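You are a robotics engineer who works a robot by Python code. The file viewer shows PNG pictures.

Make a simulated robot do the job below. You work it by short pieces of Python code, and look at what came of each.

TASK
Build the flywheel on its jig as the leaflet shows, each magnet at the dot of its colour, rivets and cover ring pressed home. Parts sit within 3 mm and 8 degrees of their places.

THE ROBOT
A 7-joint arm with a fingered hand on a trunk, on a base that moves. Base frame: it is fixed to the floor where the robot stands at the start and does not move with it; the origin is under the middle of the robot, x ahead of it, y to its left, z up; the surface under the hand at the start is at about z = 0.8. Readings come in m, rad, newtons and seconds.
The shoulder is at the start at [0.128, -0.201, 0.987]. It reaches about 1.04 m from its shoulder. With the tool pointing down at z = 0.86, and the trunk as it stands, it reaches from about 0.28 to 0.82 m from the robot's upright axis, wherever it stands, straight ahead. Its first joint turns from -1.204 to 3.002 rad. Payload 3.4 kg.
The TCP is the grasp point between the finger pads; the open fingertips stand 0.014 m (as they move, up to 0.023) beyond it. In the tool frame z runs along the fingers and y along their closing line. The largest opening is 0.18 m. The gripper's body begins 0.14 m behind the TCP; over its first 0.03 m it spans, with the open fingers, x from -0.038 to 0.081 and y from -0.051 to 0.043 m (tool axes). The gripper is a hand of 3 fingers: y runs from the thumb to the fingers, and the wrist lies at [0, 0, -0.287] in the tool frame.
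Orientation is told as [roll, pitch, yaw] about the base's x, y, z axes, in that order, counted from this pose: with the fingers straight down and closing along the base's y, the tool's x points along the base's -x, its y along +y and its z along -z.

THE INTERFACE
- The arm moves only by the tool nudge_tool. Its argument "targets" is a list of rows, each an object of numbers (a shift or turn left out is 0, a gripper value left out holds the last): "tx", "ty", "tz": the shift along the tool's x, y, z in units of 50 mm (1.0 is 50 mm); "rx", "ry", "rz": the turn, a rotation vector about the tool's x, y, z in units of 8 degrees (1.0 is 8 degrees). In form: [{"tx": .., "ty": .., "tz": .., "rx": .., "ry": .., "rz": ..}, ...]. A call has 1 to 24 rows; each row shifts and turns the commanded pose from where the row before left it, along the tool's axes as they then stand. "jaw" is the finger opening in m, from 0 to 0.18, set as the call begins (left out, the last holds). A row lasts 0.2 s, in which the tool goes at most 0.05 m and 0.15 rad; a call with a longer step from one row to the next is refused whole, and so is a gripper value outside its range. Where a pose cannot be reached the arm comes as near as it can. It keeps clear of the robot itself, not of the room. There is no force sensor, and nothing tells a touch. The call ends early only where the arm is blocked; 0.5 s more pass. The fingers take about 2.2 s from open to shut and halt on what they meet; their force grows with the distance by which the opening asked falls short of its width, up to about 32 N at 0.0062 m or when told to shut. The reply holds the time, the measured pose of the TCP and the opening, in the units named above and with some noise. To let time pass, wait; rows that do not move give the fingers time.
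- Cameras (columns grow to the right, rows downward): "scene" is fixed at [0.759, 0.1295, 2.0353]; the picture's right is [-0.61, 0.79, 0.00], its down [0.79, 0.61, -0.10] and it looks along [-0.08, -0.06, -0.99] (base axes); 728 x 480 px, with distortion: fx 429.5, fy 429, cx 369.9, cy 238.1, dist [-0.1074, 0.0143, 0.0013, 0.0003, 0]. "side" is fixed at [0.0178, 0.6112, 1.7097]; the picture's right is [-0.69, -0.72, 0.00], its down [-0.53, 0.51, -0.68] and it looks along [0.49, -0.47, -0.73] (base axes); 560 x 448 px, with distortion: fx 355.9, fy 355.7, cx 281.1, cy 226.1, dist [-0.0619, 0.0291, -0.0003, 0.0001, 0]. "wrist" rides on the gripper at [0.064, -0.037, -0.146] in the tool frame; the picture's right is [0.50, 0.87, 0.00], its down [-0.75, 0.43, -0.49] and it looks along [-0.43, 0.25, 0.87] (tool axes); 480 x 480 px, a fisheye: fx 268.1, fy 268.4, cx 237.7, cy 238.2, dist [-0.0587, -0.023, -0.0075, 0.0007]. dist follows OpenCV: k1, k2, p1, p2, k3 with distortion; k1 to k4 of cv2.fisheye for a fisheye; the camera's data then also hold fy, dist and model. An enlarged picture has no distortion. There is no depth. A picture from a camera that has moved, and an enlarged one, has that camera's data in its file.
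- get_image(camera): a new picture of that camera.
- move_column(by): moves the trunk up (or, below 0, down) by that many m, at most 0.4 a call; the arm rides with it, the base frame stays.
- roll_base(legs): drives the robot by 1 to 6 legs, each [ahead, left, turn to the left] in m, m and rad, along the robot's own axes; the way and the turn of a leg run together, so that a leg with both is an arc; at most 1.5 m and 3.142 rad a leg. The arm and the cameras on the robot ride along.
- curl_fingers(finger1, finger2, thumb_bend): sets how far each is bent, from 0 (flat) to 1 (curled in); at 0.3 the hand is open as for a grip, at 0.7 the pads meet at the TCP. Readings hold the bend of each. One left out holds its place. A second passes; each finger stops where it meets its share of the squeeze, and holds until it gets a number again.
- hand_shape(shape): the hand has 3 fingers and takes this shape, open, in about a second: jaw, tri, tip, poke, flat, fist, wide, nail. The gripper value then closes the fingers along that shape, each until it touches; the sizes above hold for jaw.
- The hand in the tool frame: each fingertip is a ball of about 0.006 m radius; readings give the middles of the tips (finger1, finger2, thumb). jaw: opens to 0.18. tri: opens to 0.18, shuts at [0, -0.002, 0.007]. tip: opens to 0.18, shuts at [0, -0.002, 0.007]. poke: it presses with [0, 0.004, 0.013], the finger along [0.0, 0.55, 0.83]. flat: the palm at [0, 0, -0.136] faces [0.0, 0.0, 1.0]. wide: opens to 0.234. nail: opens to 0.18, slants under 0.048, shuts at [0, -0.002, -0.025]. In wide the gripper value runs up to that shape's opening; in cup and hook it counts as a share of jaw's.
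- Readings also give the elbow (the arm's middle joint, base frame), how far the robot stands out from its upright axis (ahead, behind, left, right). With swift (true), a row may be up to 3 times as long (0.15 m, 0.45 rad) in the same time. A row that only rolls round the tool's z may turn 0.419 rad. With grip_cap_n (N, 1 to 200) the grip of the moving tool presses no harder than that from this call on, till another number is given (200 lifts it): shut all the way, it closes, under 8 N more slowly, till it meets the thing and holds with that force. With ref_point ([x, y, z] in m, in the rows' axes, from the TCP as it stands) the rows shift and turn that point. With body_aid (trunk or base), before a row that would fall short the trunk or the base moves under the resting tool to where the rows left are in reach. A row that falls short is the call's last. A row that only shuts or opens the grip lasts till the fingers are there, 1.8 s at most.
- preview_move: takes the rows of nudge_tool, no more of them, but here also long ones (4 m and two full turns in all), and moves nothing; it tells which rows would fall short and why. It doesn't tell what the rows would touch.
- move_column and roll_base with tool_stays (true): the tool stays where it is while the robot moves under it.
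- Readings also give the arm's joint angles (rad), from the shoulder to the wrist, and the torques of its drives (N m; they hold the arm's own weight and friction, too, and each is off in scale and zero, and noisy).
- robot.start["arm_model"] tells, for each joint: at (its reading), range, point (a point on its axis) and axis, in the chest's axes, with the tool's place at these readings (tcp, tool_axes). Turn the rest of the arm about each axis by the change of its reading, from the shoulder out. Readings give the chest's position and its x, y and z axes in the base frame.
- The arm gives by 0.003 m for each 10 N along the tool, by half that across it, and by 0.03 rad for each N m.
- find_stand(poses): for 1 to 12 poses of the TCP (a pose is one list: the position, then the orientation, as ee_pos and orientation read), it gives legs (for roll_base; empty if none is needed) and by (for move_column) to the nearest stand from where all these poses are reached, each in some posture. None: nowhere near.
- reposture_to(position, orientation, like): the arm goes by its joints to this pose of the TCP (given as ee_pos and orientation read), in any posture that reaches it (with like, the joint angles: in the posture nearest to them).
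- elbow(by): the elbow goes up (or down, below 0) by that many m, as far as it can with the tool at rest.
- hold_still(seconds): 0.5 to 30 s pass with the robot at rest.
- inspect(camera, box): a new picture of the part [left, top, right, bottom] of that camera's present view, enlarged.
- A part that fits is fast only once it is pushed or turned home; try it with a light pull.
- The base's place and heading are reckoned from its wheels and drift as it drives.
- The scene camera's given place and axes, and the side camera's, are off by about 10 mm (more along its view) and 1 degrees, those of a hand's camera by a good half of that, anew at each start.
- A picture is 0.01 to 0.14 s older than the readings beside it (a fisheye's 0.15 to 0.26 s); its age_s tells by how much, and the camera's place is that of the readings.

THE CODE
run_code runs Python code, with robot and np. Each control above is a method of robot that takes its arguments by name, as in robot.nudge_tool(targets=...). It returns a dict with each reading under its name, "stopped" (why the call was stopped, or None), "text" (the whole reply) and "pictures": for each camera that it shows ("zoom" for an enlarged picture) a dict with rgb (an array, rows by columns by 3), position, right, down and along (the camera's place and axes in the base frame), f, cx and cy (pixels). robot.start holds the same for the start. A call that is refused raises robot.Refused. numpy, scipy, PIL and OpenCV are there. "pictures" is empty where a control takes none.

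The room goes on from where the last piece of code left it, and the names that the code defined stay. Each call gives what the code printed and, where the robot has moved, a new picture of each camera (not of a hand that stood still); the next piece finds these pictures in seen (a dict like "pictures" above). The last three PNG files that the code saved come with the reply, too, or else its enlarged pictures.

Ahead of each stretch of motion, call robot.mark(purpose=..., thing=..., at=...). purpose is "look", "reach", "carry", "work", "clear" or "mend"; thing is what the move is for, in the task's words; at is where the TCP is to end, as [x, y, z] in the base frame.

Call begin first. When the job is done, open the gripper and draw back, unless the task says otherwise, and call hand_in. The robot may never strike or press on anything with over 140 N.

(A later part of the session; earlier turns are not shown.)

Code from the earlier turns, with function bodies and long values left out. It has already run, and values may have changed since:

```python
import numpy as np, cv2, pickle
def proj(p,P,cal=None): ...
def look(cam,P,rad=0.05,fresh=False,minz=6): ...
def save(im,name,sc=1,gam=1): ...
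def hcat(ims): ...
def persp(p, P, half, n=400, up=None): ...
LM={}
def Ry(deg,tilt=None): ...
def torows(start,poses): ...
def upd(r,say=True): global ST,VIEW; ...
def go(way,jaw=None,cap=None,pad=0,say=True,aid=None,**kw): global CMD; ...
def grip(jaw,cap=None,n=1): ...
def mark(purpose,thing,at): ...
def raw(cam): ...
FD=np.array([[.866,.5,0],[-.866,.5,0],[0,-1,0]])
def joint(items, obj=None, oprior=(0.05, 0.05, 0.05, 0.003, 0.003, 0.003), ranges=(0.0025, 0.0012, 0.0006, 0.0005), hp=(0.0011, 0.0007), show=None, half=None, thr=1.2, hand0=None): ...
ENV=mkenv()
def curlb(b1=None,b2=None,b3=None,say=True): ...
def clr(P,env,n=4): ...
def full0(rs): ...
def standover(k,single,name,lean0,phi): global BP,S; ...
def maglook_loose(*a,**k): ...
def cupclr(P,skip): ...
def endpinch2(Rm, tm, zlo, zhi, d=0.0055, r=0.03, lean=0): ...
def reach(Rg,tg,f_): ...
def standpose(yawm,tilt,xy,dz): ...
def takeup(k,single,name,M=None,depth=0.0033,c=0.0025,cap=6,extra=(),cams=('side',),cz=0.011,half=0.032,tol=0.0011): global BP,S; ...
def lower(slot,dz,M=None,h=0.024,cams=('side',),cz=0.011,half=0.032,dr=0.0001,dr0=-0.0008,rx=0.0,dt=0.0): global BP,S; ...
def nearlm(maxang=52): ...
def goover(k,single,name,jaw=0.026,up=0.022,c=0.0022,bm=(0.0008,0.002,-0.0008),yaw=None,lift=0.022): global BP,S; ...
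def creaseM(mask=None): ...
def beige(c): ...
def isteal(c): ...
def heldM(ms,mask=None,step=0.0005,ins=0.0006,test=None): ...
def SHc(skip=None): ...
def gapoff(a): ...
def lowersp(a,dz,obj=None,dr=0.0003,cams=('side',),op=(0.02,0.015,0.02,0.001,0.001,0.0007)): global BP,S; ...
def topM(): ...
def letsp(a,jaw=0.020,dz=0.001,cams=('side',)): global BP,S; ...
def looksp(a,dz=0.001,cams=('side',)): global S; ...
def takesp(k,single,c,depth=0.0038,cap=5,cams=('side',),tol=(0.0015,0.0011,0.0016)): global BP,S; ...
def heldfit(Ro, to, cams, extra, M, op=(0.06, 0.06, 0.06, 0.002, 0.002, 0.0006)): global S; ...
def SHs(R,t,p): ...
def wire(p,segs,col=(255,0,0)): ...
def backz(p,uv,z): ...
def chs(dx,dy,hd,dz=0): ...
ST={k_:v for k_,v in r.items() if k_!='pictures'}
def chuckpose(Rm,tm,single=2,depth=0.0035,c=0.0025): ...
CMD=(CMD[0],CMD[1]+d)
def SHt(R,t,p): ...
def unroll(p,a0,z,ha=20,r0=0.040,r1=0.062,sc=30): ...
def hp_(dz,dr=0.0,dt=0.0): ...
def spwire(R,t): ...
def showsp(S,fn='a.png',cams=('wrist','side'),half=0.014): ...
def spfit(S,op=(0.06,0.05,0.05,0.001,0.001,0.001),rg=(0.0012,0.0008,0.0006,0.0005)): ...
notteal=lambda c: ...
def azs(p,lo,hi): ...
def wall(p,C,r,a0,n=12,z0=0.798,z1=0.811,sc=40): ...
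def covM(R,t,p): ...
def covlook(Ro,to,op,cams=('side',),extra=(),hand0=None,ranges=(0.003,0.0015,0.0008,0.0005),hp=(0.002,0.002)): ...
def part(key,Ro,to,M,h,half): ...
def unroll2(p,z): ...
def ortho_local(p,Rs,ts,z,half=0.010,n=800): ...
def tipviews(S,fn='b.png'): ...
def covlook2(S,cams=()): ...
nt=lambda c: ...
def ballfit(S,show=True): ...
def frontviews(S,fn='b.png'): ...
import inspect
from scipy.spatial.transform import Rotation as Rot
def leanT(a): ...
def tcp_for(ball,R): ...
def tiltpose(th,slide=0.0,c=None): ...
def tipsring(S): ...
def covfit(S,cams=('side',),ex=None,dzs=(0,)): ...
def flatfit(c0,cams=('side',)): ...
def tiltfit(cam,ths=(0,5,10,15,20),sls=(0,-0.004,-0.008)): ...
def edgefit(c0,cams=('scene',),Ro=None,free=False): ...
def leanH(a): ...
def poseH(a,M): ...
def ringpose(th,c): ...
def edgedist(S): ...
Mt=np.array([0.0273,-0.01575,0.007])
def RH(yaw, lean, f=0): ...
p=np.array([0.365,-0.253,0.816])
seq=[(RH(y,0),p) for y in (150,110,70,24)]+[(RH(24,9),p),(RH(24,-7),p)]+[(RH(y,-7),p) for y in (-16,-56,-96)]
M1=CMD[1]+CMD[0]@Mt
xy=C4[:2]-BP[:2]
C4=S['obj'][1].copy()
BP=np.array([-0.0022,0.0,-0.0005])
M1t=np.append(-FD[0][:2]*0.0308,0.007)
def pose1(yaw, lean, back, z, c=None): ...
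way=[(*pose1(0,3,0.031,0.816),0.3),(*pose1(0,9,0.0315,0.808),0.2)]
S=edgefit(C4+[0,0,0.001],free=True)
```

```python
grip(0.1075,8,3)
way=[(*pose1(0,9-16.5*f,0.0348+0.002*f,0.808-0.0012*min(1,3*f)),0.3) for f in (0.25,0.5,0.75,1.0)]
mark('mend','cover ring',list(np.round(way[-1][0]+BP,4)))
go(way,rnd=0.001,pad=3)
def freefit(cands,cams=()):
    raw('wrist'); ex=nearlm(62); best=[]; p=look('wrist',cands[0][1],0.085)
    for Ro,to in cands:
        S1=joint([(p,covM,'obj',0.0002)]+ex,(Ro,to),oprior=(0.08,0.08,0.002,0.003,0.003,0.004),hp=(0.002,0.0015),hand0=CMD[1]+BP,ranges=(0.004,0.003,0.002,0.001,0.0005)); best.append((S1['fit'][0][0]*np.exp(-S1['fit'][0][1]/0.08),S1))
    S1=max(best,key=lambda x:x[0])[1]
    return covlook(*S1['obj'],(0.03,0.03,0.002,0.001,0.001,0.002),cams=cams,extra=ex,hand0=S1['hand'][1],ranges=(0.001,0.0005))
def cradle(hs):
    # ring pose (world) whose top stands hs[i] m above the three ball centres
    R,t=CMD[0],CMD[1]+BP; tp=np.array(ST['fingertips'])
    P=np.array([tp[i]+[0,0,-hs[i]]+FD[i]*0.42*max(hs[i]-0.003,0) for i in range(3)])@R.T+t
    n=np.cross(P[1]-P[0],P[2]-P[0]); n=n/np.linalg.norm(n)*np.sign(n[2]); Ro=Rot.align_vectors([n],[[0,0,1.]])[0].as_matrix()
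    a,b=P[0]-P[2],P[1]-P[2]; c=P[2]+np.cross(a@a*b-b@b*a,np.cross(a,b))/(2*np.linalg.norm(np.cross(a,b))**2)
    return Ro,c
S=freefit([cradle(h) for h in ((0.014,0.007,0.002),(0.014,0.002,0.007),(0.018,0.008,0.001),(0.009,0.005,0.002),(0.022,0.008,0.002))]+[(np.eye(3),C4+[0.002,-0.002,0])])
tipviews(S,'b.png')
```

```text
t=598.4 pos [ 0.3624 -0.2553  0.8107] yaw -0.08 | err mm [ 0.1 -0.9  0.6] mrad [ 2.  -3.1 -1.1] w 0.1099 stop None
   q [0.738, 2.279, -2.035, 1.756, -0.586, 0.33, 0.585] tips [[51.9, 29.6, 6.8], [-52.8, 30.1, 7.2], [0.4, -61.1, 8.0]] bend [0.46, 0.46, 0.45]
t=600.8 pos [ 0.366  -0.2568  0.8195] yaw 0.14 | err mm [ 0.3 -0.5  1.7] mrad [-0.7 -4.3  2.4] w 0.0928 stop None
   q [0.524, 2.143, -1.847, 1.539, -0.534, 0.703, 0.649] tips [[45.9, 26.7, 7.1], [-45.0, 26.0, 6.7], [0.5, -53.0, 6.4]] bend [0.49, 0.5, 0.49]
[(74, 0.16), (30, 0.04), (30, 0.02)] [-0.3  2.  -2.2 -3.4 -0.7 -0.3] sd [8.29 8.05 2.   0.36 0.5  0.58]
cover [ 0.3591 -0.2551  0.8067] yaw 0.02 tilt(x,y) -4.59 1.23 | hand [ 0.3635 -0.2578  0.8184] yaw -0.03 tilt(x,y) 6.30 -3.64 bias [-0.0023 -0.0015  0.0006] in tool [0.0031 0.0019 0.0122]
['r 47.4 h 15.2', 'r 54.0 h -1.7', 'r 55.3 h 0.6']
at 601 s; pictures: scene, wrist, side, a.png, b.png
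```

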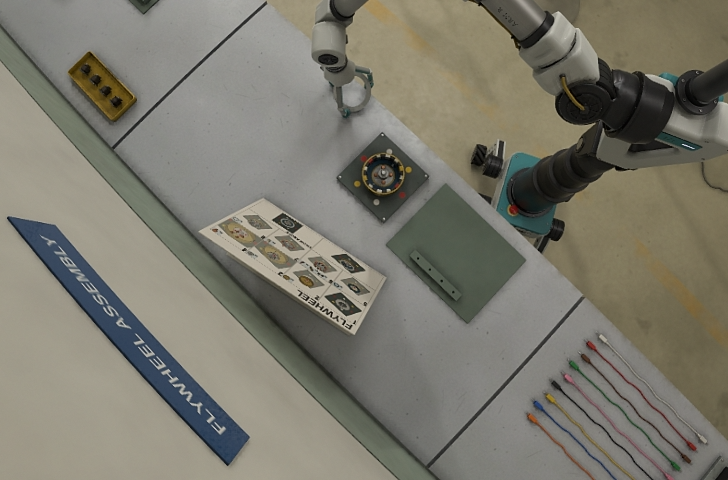

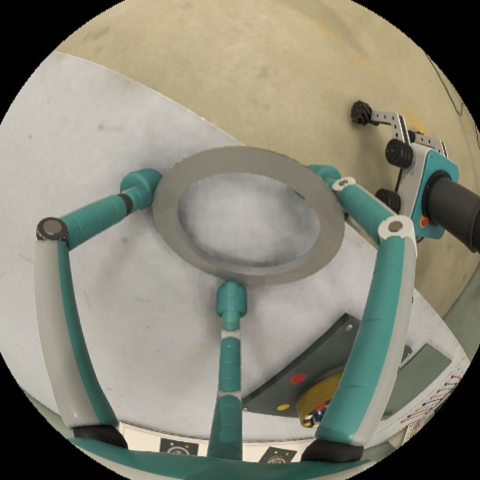

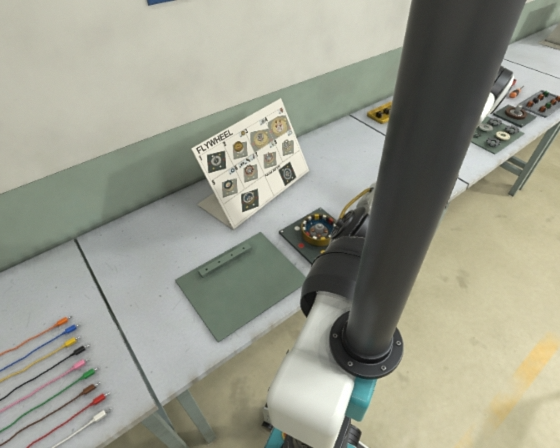

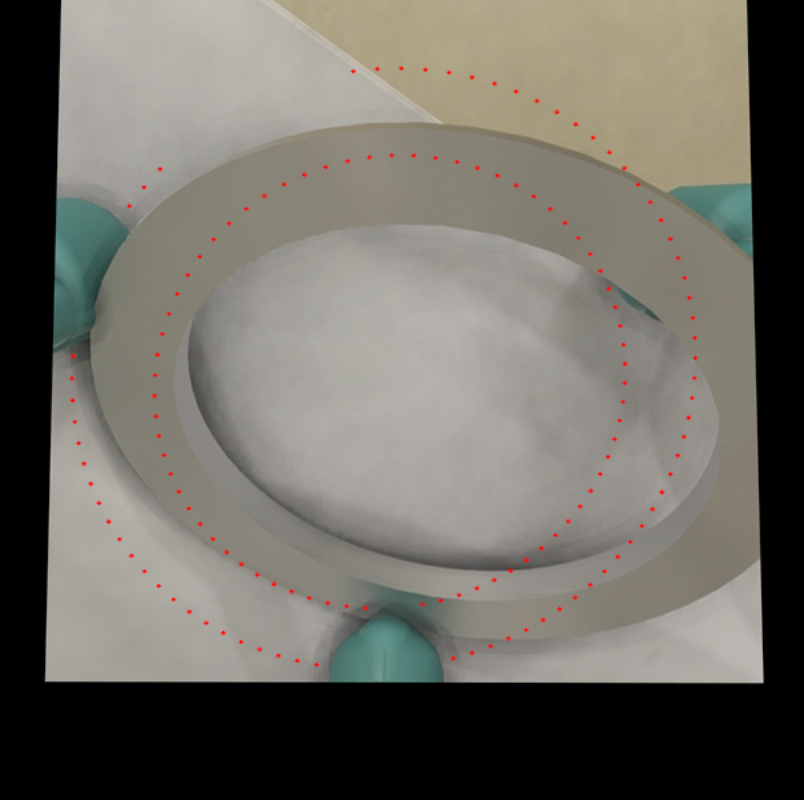

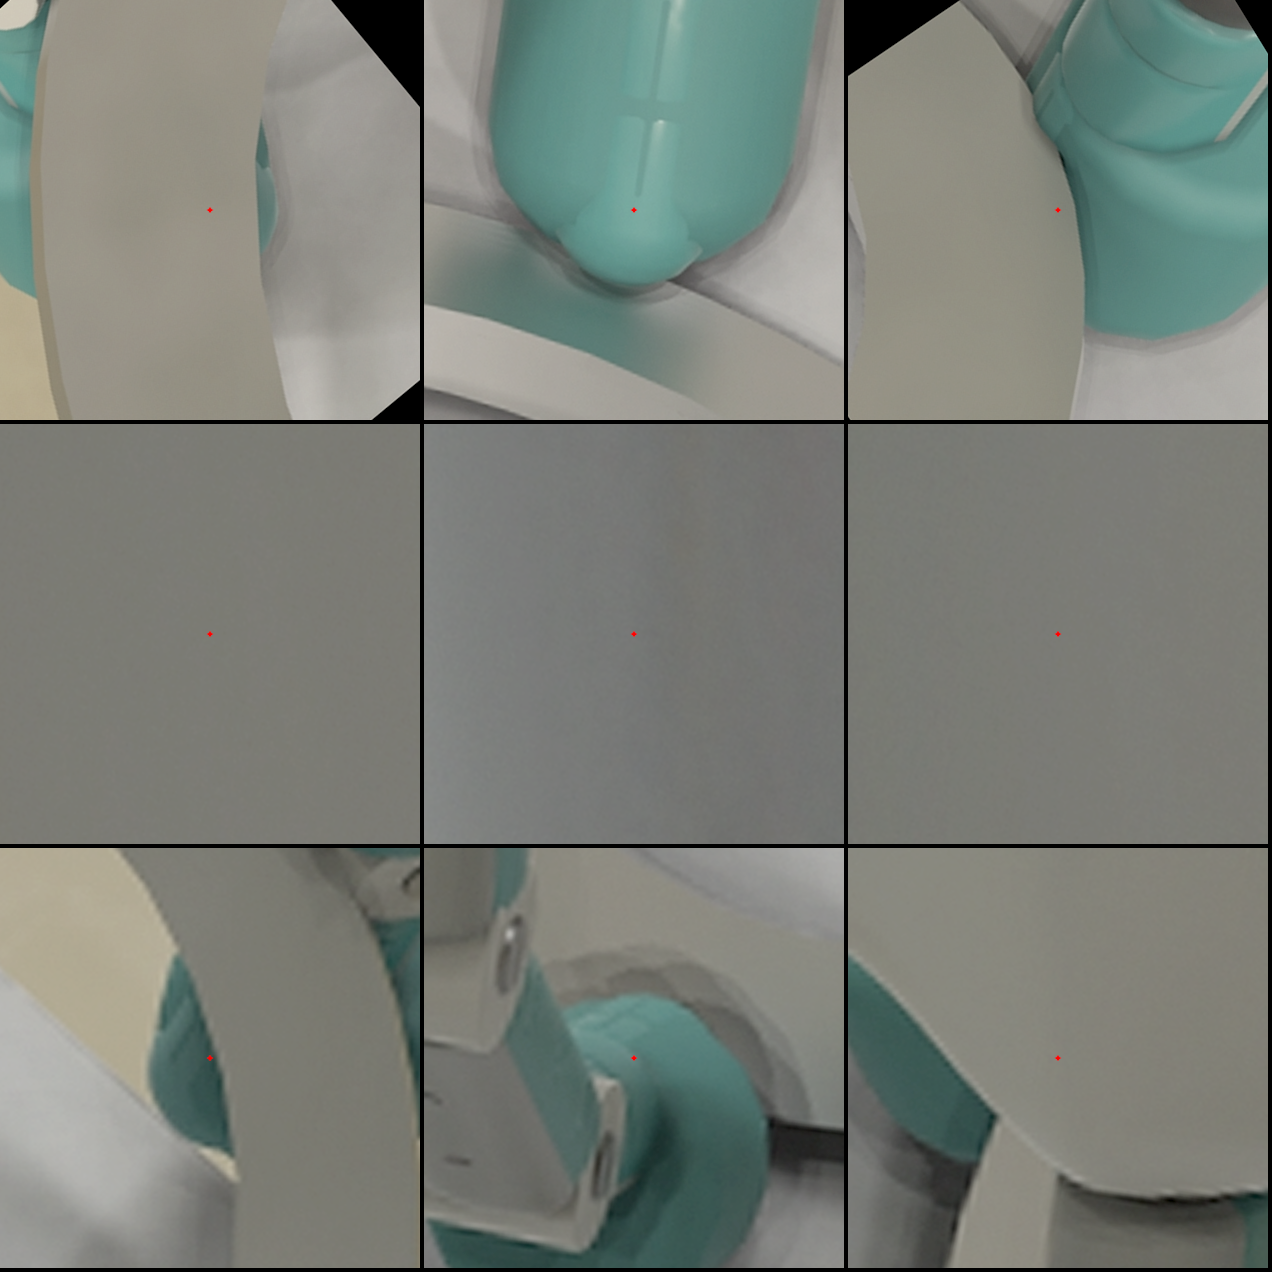

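```python
S=freefit([cradle(h) for h in ((0.033,0.000,0.016),(0.028,0.0,0.014),(0.038,0.0,0.018),(0.033,0.0,0.021),(0.033,-0.002,0.012),(0.042,0.0,0.016))],cams=('scene',))
tipviews(S,'b.png')
def ringinfo(S):
    Ro,to=S['obj']; n=Ro[:,2]; th=np.degrees(np.arccos(n[2])); a=np.degrees(np.arctan2(n[1],n[0]))%360
    lowf=to[2]-0.0586*np.sin(np.radians(th))-0.0016*n[2]; lowl=to[2]-0.0464*np.sin(np.radians(th))-0.0068*n[2]
    R,t=S['hand']; tp=np.array(ST['fingertips'])@R.T+t
    print('tilt %.1f low side at %.0f; flange low %.1f lip low %.1f over table; inside %.1f'%(th,a,(lowf-0.8003)*1000,(lowl-0.8003)*1000,(to[0]-0.3413-0.103*to[1])*994.7))
    print('balls z',np.round((tp[:,2]-0.8003)*1000,1),'dir',np.round(np.degrees(np.arctan2(tp[:,1]-to[1],tp[:,0]-to[0]))%360),'inside',np.round((tp[:,0]-0.3413-0.103*tp[:,1])*994.7,1))
ringinfo(S)
```

```text
[(122, 0.06), (58, 0.21), (30, 0.04), (30, 0.01)] [ 0.7  1.4 -3.1 -3.1 -0.1 -0.9] sd [3.19 2.43 2.   0.1  0.11 0.19]
cover [ 0.3566 -0.2512  0.8302] yaw -0.24 tilt(x,y) 27.45 -1.82 | hand [ 0.3637 -0.2572  0.8178] yaw -0.07 tilt(x,y) 6.25 -3.70 bias [-0.002  -0.0009  0.    ] in tool [ 0.0084  0.0068 -0.0112]
['r 34.7 h -30.6', 'r 59.3 h 4.3', 'r 61.0 h -14.9']
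tilt 28.7 low side at 356; flange low 0.4 lip low 1.7 over table; inside 41.0
balls z [17.2  7.6  7.8] dir [152.  22. 276.] inside [-0.1 89.8 52.6]
at 601 s; pictures: a.png, b.png
```

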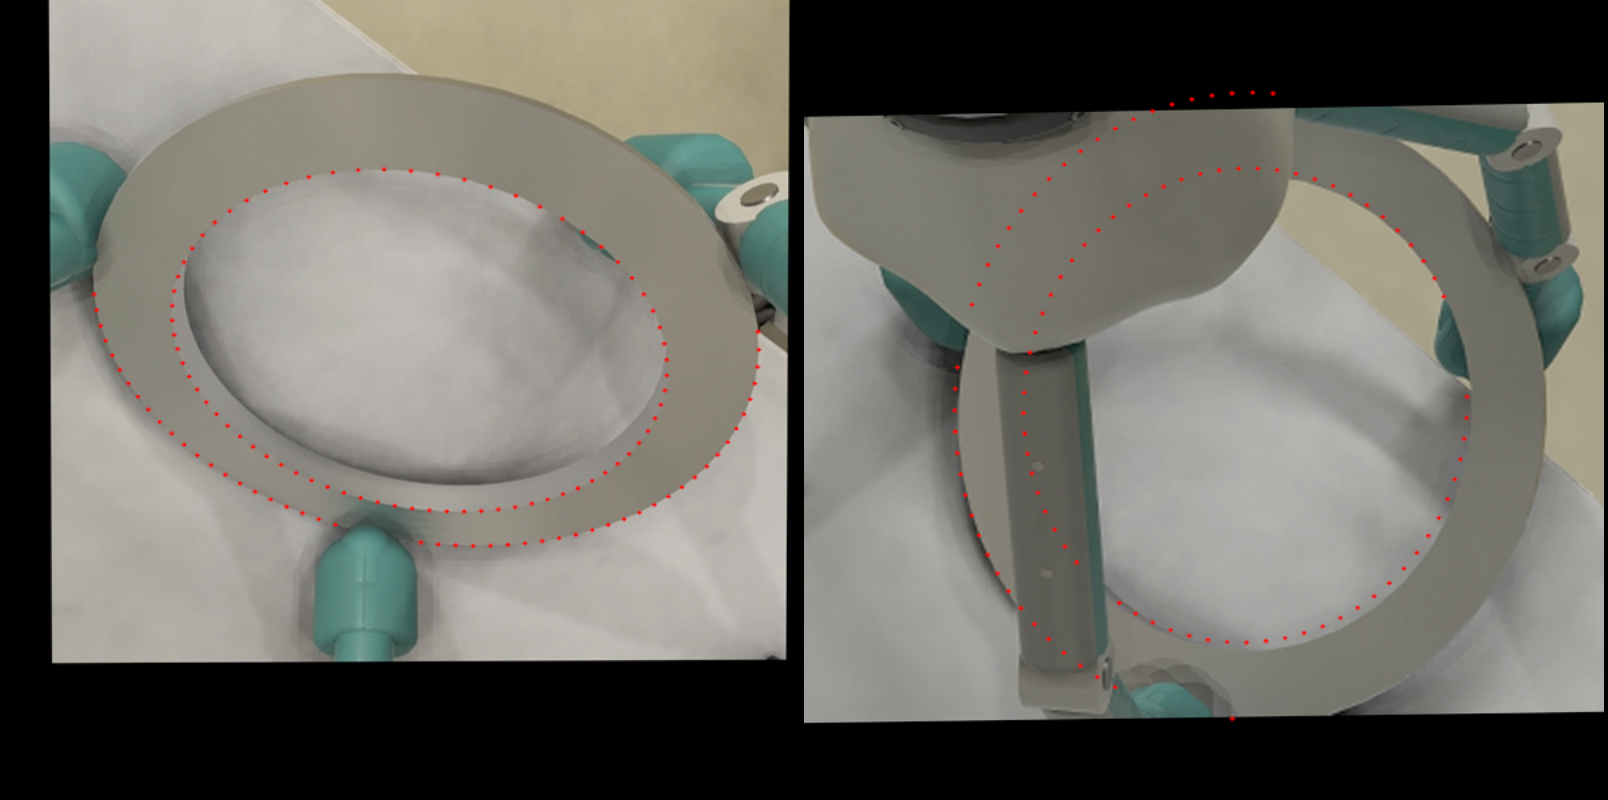

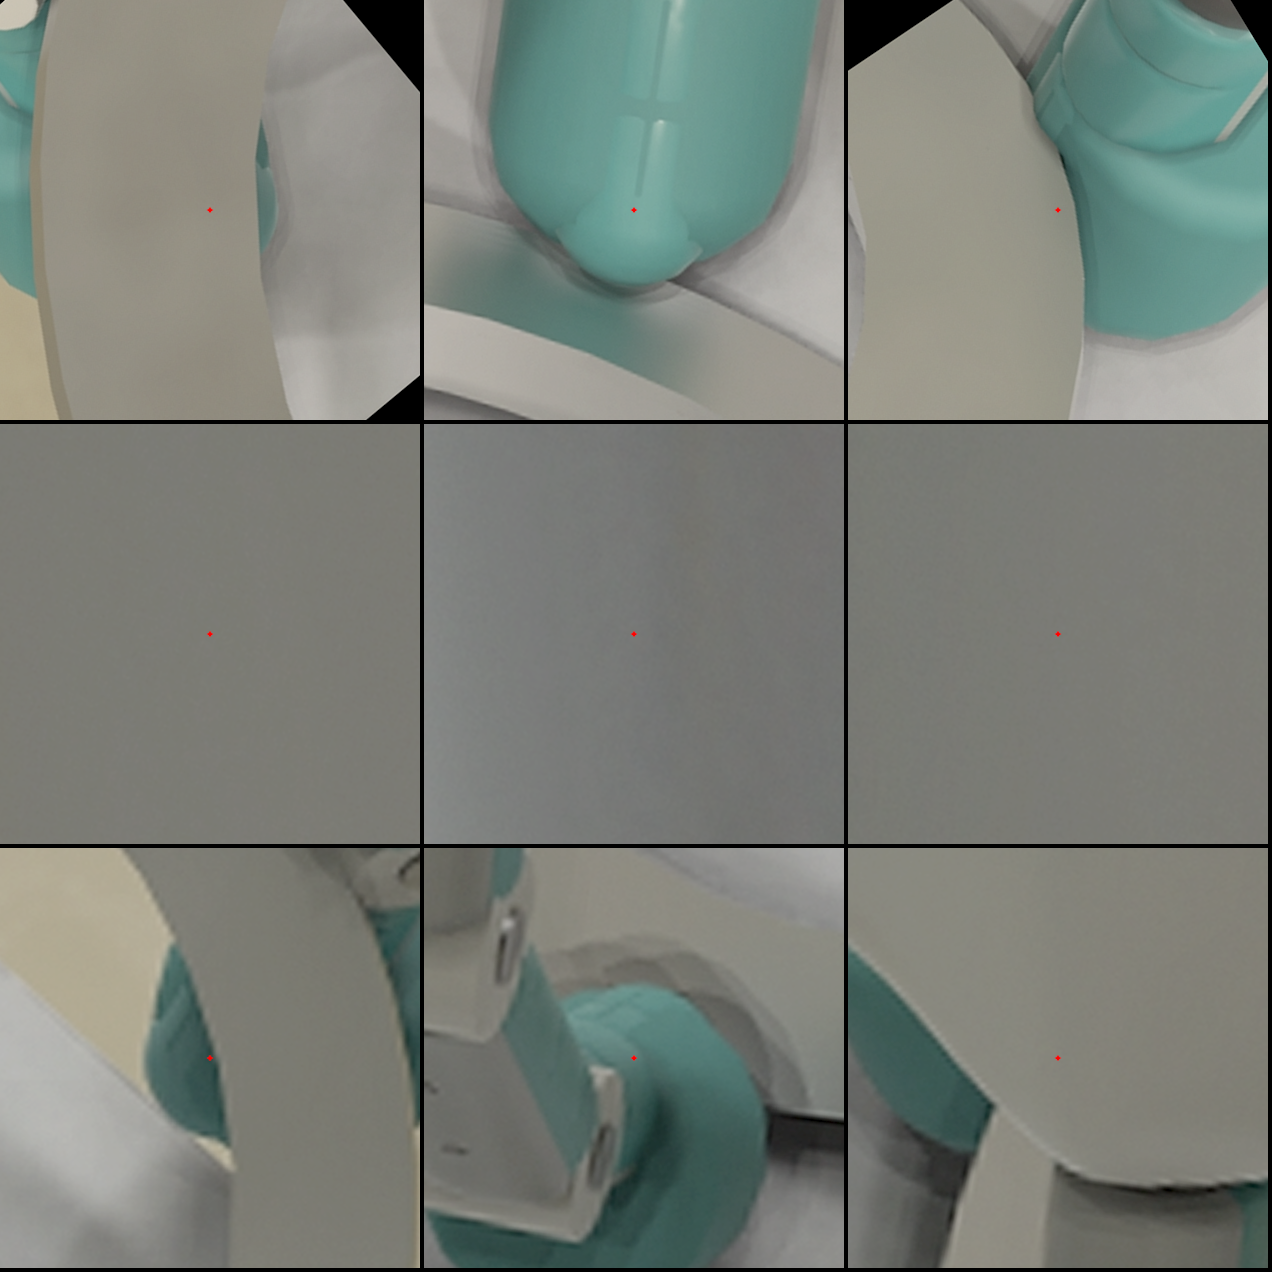

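```python
bof=lambda r:0.7-(r-5.75)/225
curlb(bof(55.5),bof(64),bof(64))
upd(robot.hold_still(seconds=0.5))
c=S['obj'][1].copy(); c[2]=0.81
raw('wrist'); raw('scene')
save(hcat([persp(look(cm,c,0.1),c,0.09,700)['rgb'] for cm in ('wrist','scene')]),'c.png',gam=0.8)
```

```text
t=602.4 pos [ 0.3665 -0.2566  0.8198] yaw 0.14 | err mm [ 0.8 -0.3  2. ] mrad [-0.7 -4.3  2.4] w 0.0908 stop None
   q [0.522, 2.142, -1.845, 1.539, -0.534, 0.705, 0.651] tips [[50.2, 28.3, 7.2], [-53.8, 30.2, 7.7], [-0.3, -64.7, 6.5]] bend [0.47, 0.45, 0.44]
t=602.9 pos [ 0.3664 -0.2572  0.8199] yaw -0.08 | err mm [ 0.7 -0.9  2.1] mrad [-4.7 -1.3 -1.2] w 0.089 stop None
   q [0.515, 2.142, -1.84, 1.538, -0.538, 0.705, 0.656] tips [[50.2, 28.3, 7.2], [-56.3, 30.9, 6.9], [0.5, -63.8, 8.1]] bend [0.47, 0.44, 0.44]
at 603 s; pictures: scene, wrist, side, c.png
```

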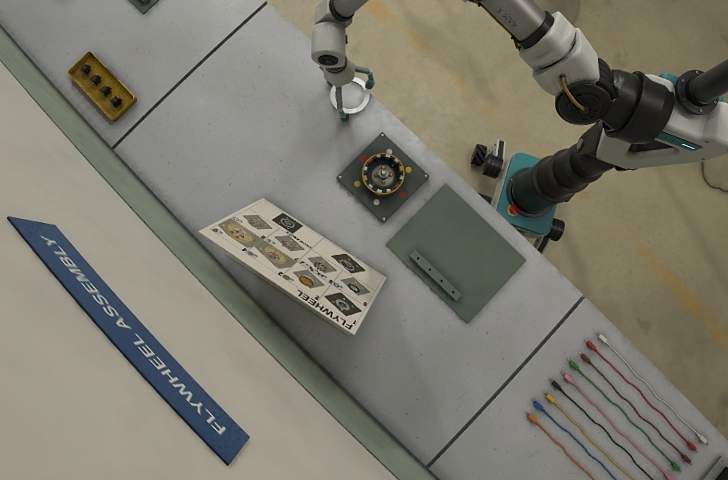

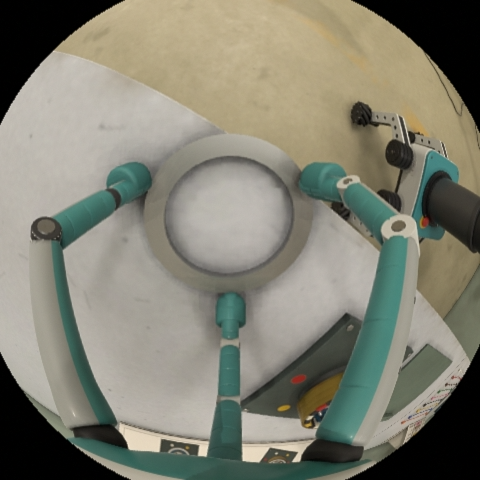

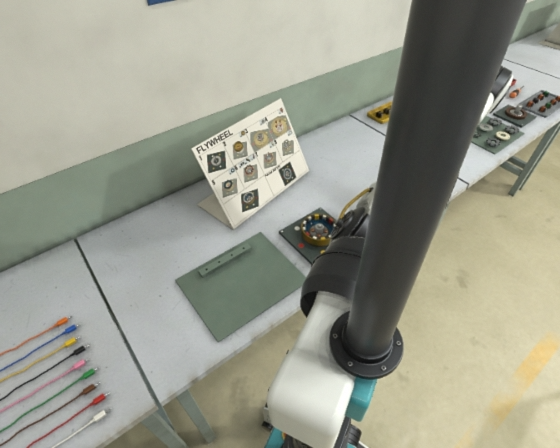

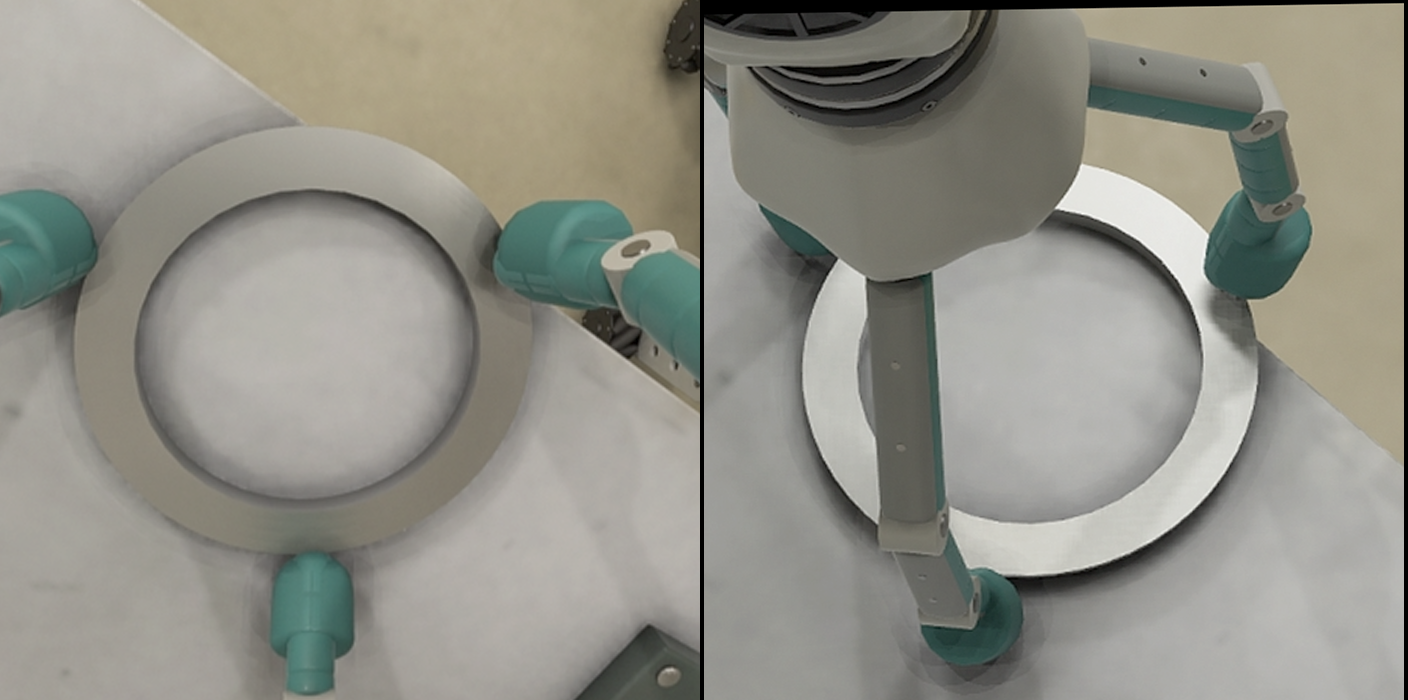

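```python
S=edgefit(np.array([0.3625,-0.2555,0.8071])); ringinfo(S)
print({k:np.round(v,4) for k,v in LM.items() if np.ndim(v)==1})
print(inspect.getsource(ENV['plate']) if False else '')
c=np.array([0.397,-0.105,0.8125]); sh=[]
for cam in ('wrist','scene'):
    p=look(cam,c,0.035)
    if cam=='wrist': p['adj']=S['adj']
    g=np.linspace(-0.03,0.03,721); X,Y=np.meshgrid(c[0]+g,c[1]-g); P=np.stack([X,Y,np.full_like(X,0.8125)],-1).reshape(-1,3)
    uv=proj(p,P).reshape(721,721,2).astype(np.float32); im=cv2.remap(p['rgb'],uv[...,0],uv[...,1],cv2.INTER_CUBIC)
    for k in range(0,721,60):
        for j in range(0,721,60): cv2.circle(im,(k,j),2,(255,0,0),-1)
    sh.append(im)
save(hcat(sh),'b.png',gam=0.7)
```

```text
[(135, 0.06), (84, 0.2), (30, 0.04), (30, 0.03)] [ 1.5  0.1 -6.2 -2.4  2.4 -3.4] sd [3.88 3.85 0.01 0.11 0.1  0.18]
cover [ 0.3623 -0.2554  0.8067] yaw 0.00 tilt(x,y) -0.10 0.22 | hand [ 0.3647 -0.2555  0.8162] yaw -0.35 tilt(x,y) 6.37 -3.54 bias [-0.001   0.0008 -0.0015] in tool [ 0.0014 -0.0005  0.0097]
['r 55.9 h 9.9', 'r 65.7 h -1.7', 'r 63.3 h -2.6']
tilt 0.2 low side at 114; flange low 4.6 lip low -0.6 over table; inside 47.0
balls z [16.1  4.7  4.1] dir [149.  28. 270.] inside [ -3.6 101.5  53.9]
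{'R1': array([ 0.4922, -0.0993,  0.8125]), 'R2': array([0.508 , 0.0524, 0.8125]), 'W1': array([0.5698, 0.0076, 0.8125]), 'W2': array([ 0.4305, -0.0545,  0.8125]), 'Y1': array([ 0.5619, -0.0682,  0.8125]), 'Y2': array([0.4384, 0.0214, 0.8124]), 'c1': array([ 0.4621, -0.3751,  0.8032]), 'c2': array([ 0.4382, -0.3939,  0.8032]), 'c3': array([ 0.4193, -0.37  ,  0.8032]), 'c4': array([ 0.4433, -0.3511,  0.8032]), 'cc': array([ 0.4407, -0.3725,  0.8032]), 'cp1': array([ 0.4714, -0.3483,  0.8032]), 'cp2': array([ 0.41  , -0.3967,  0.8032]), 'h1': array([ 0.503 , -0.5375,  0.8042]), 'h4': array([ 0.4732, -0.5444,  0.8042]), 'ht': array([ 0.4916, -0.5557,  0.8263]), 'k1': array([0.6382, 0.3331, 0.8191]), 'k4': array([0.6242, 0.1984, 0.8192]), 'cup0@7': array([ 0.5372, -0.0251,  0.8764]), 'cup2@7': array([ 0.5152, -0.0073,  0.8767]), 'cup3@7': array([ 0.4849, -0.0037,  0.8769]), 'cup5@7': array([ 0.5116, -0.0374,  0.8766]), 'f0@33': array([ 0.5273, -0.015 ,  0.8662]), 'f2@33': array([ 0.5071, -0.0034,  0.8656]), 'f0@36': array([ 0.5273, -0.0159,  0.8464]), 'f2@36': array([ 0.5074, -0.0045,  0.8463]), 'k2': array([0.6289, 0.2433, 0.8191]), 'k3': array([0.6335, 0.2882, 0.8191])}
at 603 s; pictures: a.png, b.png
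```

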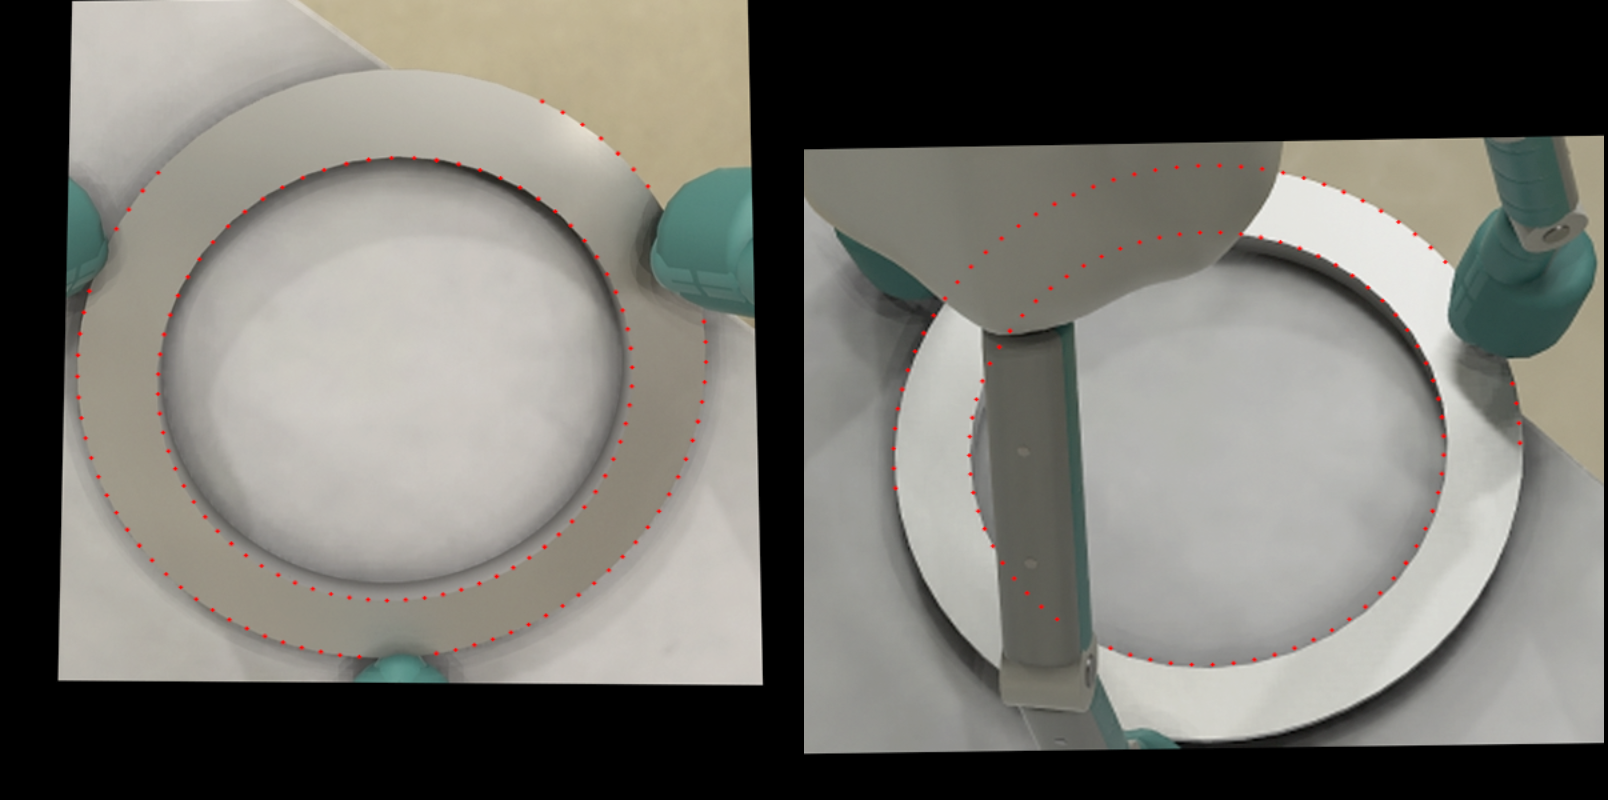

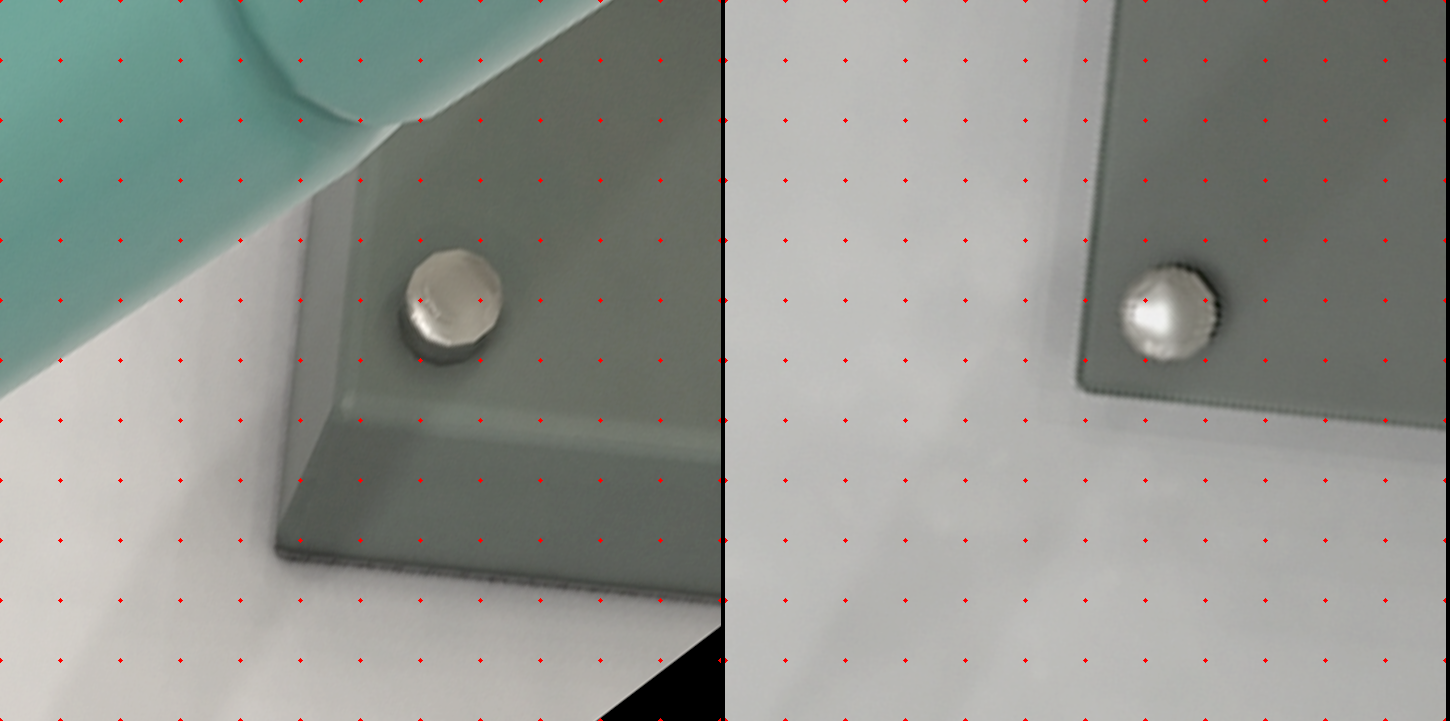

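```python
K=np.array([0.3963,-0.1076,0.8071]); C5=np.array([0.3625,-0.2556,0.8071]); BP=np.array([-0.002,-0.0002,-0.0005])
YW=70.0; xy=C5[:2]-BP[:2]
u=np.array([np.cos(np.radians(40)),np.sin(np.radians(40)),0])
print(robot.preview_move(targets=torows(CMD,[(Ry(YW),np.array([xy[0],xy[1],0.829])),(Ry(YW),np.array([0.351,-0.147,0.815])),(RH(YW,7),np.array([0.347,-0.15,0.812])),(RH(YW,-27),np.array([0.356,-0.143,0.828]))]))['text'])
P=full0([0.049,0.07,0.07])@RH(YW,-27).T+np.array([0.354,-0.143,0.831]); print(clr(P,{k:v for k,v in ENV.items() if k!='table'},5))
mark('mend','cover ring',[C5[0],C5[1],0.814])
way=[(CMD[1]+[0,0,0.012],CMD[0],0.5),([xy[0],xy[1],0.829],Ry(35),1.0),([xy[0],xy[1],0.826],Ry(YW),1.0)]
go(way,jaw=0.122,cap=8,rnd=0.004,pad=3)
S=edgefit(C5); ringinfo(S)
```

```text
every row is in reach
fingertips at the last pose, as now bent (base frame): [[0.315, -0.179, 0.848], [0.34, -0.084, 0.807], [0.41, -0.17, 0.807]]
[(49.1, 'plate'), (68.3, 'cup'), (71.3, 'wall'), (81.9, 'floor'), (95.3, 'pin1')]
t=605.9 pos [ 0.3641 -0.2569  0.8261] yaw 69.84 | err mm [-0.4 -1.5  0.1] mrad [ 2.8 -1.  -2.7] w 0.1211 stop None
   q [0.871, 2.264, -1.923, 1.602, -0.899, 0.709, -0.363] tips [[58.1, 33.3, 7.3], [-58.3, 33.7, 7.1], [0.0, -67.1, 7.2]] bend [0.43, 0.43, 0.43]
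[(140, 0.06), (98, 0.1), (30, 0.02), (30, 0.05), (30, 0.05)] [-1.2  0.9 -5.4 -1.7  2.  -1.5] sd [3.41 3.49 0.01 0.09 0.09 0.16]
cover [ 0.3625 -0.2546  0.8071] yaw 0.00 tilt(x,y) -0.10 0.09 | hand [ 0.3621 -0.2552  0.8248] yaw 69.56 tilt(x,y) -0.02 -0.01 bias [-0.0024  0.0002 -0.0012] in tool [-0.0007 -0.0001  0.0177]
['r 67.6 h 10.4', 'r 66.8 h 10.8', 'r 67.0 h 10.4']
tilt 0.1 low side at 138; flange low 5.0 lip low -0.1 over table; inside 47.2
balls z [17.2 17.4 17.3] dir [220. 100. 339.] inside [  0.   28.9 111.8]
at 606 s; pictures: scene, wrist, side, a.png
```

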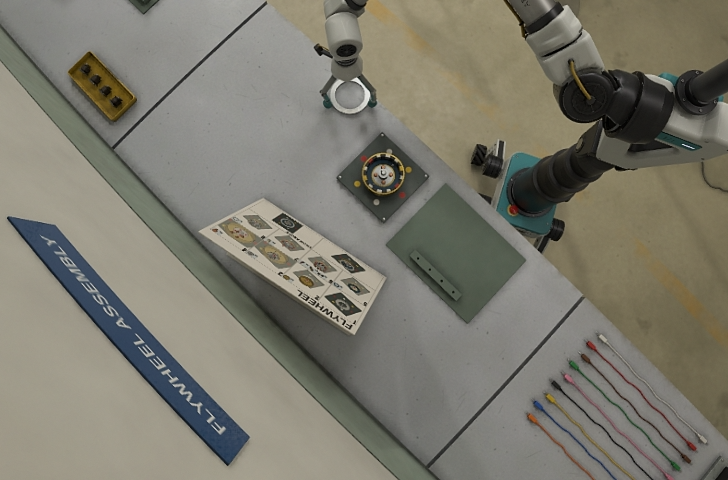

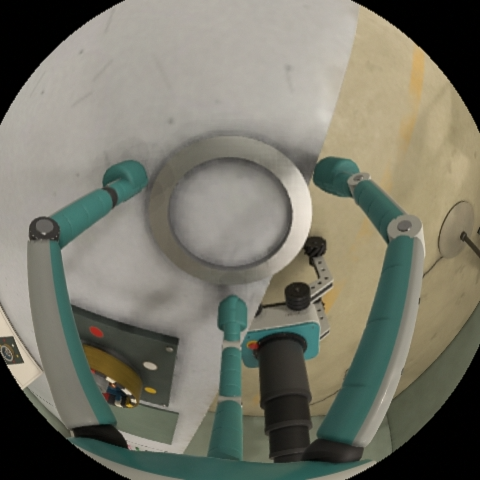

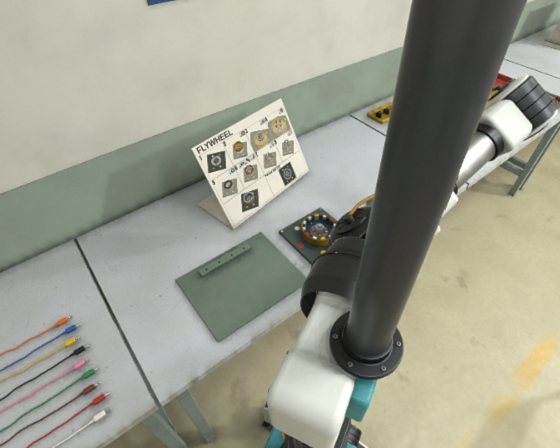

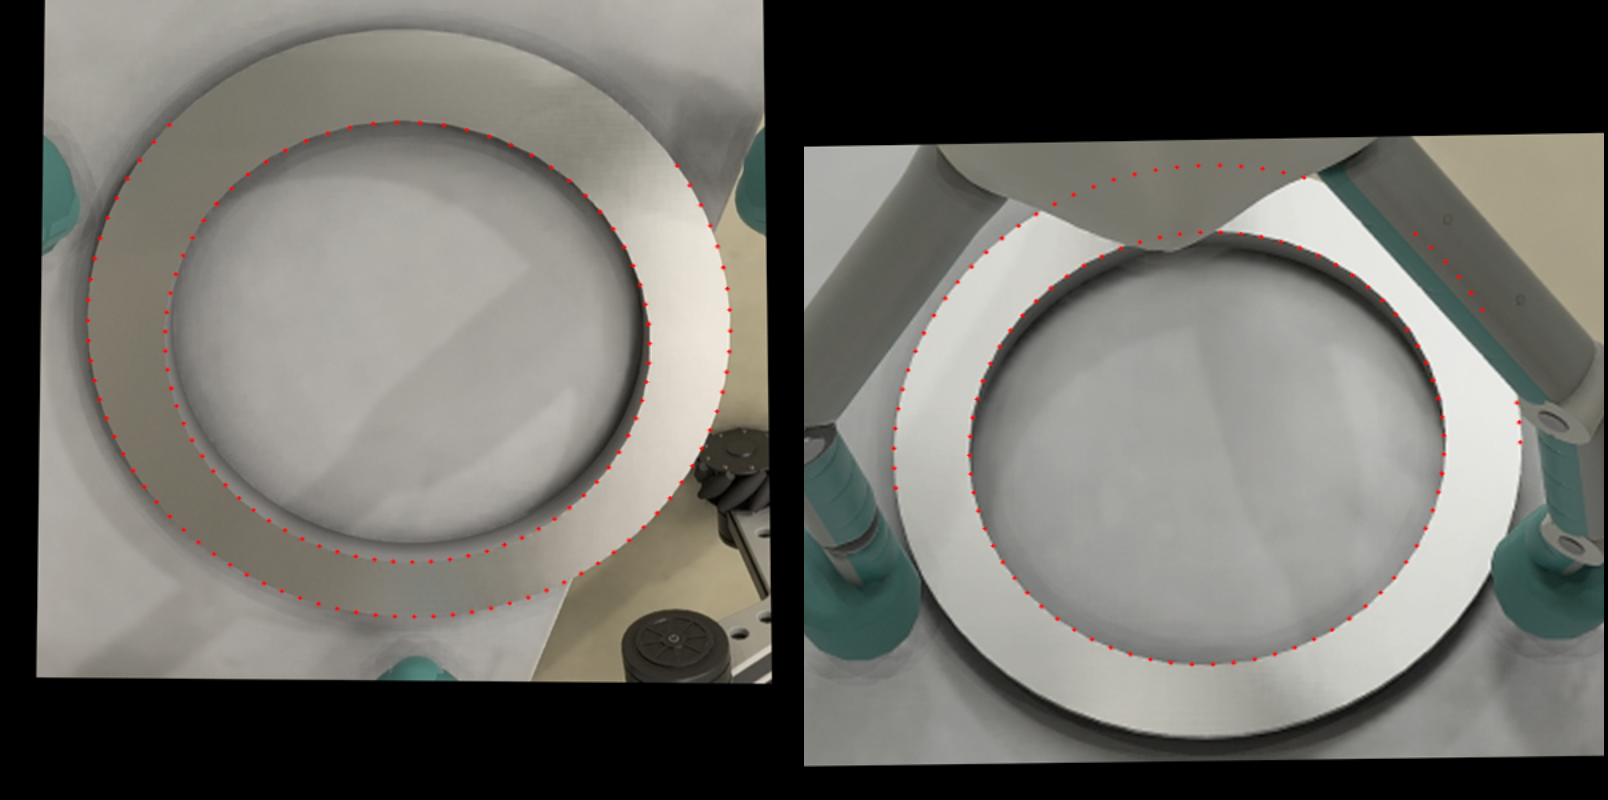

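```python
BP=np.array([-0.0024,0.0002,-0.001]); C5=S['obj'][1].copy()
a=C5-BP; a[2]=0.8152; b=np.array([0.3485,-0.1422,0])-BP; b[2]=0.8154
mark('mend','cover ring',[0.3485,-0.1422,0.814])
go([(a,Ry(YW),0.15),(a+(b-a)*0.08,Ry(YW),0.12),(b,Ry(YW),0.28)],rnd=0.002,pad=3,acc=4.0)
S=edgefit(np.array([0.3493,-0.151,0.8071])); ringinfo(S)
d=K-S['obj'][1]; print('to corner',np.hypot(d[0],d[1]),np.degrees(np.arctan2(d[1],d[0])))
```

```text
t=609.6 pos [ 0.3519 -0.1434  0.8155] yaw 69.73 | err mm [ 1.  -1.   0.1] mrad [ 2.8 -1.  -4.7] w 0.1158 stop None
   q [0.668, 2.299, -1.847, 1.95, -1.059, 0.471, -0.054] tips [[55.6, 32.3, 6.4], [-52.2, 29.4, 7.6], [0.0, -65.3, 7.2]] bend [0.44, 0.46, 0.44]
[(131, 0.06), (76, 0.15), (30, 0.04), (30, 0.06), (30, 0.06)] [-1.2 -0.6 -3.4 -2.7  2.4 -0. ] sd [3.7  3.3  0.01 0.08 0.08 0.16]
cover [ 0.3514 -0.1466  0.8069] yaw 0.00 tilt(x,y) -0.06 0.07 | hand [ 0.3498 -0.1417  0.8145] yaw 69.52 tilt(x,y) -0.07 0.05 bias [-0.0011  0.0007 -0.0009] in tool [ 0.004  -0.0032  0.0076]
['r 62.6 h 1.2', 'r 65.0 h 0.0', 'r 62.2 h 0.4']
tilt 0.1 low side at 133; flange low 4.9 lip low -0.2 over table; inside 25.0
balls z [7.8 6.6 7.1] dir [215. 100. 343.] inside [-22.3   7.7  86.1]
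to corner 0.05951390269391393 40.980045017931154
at 610 s; pictures: scene, wrist, side, a.png
```

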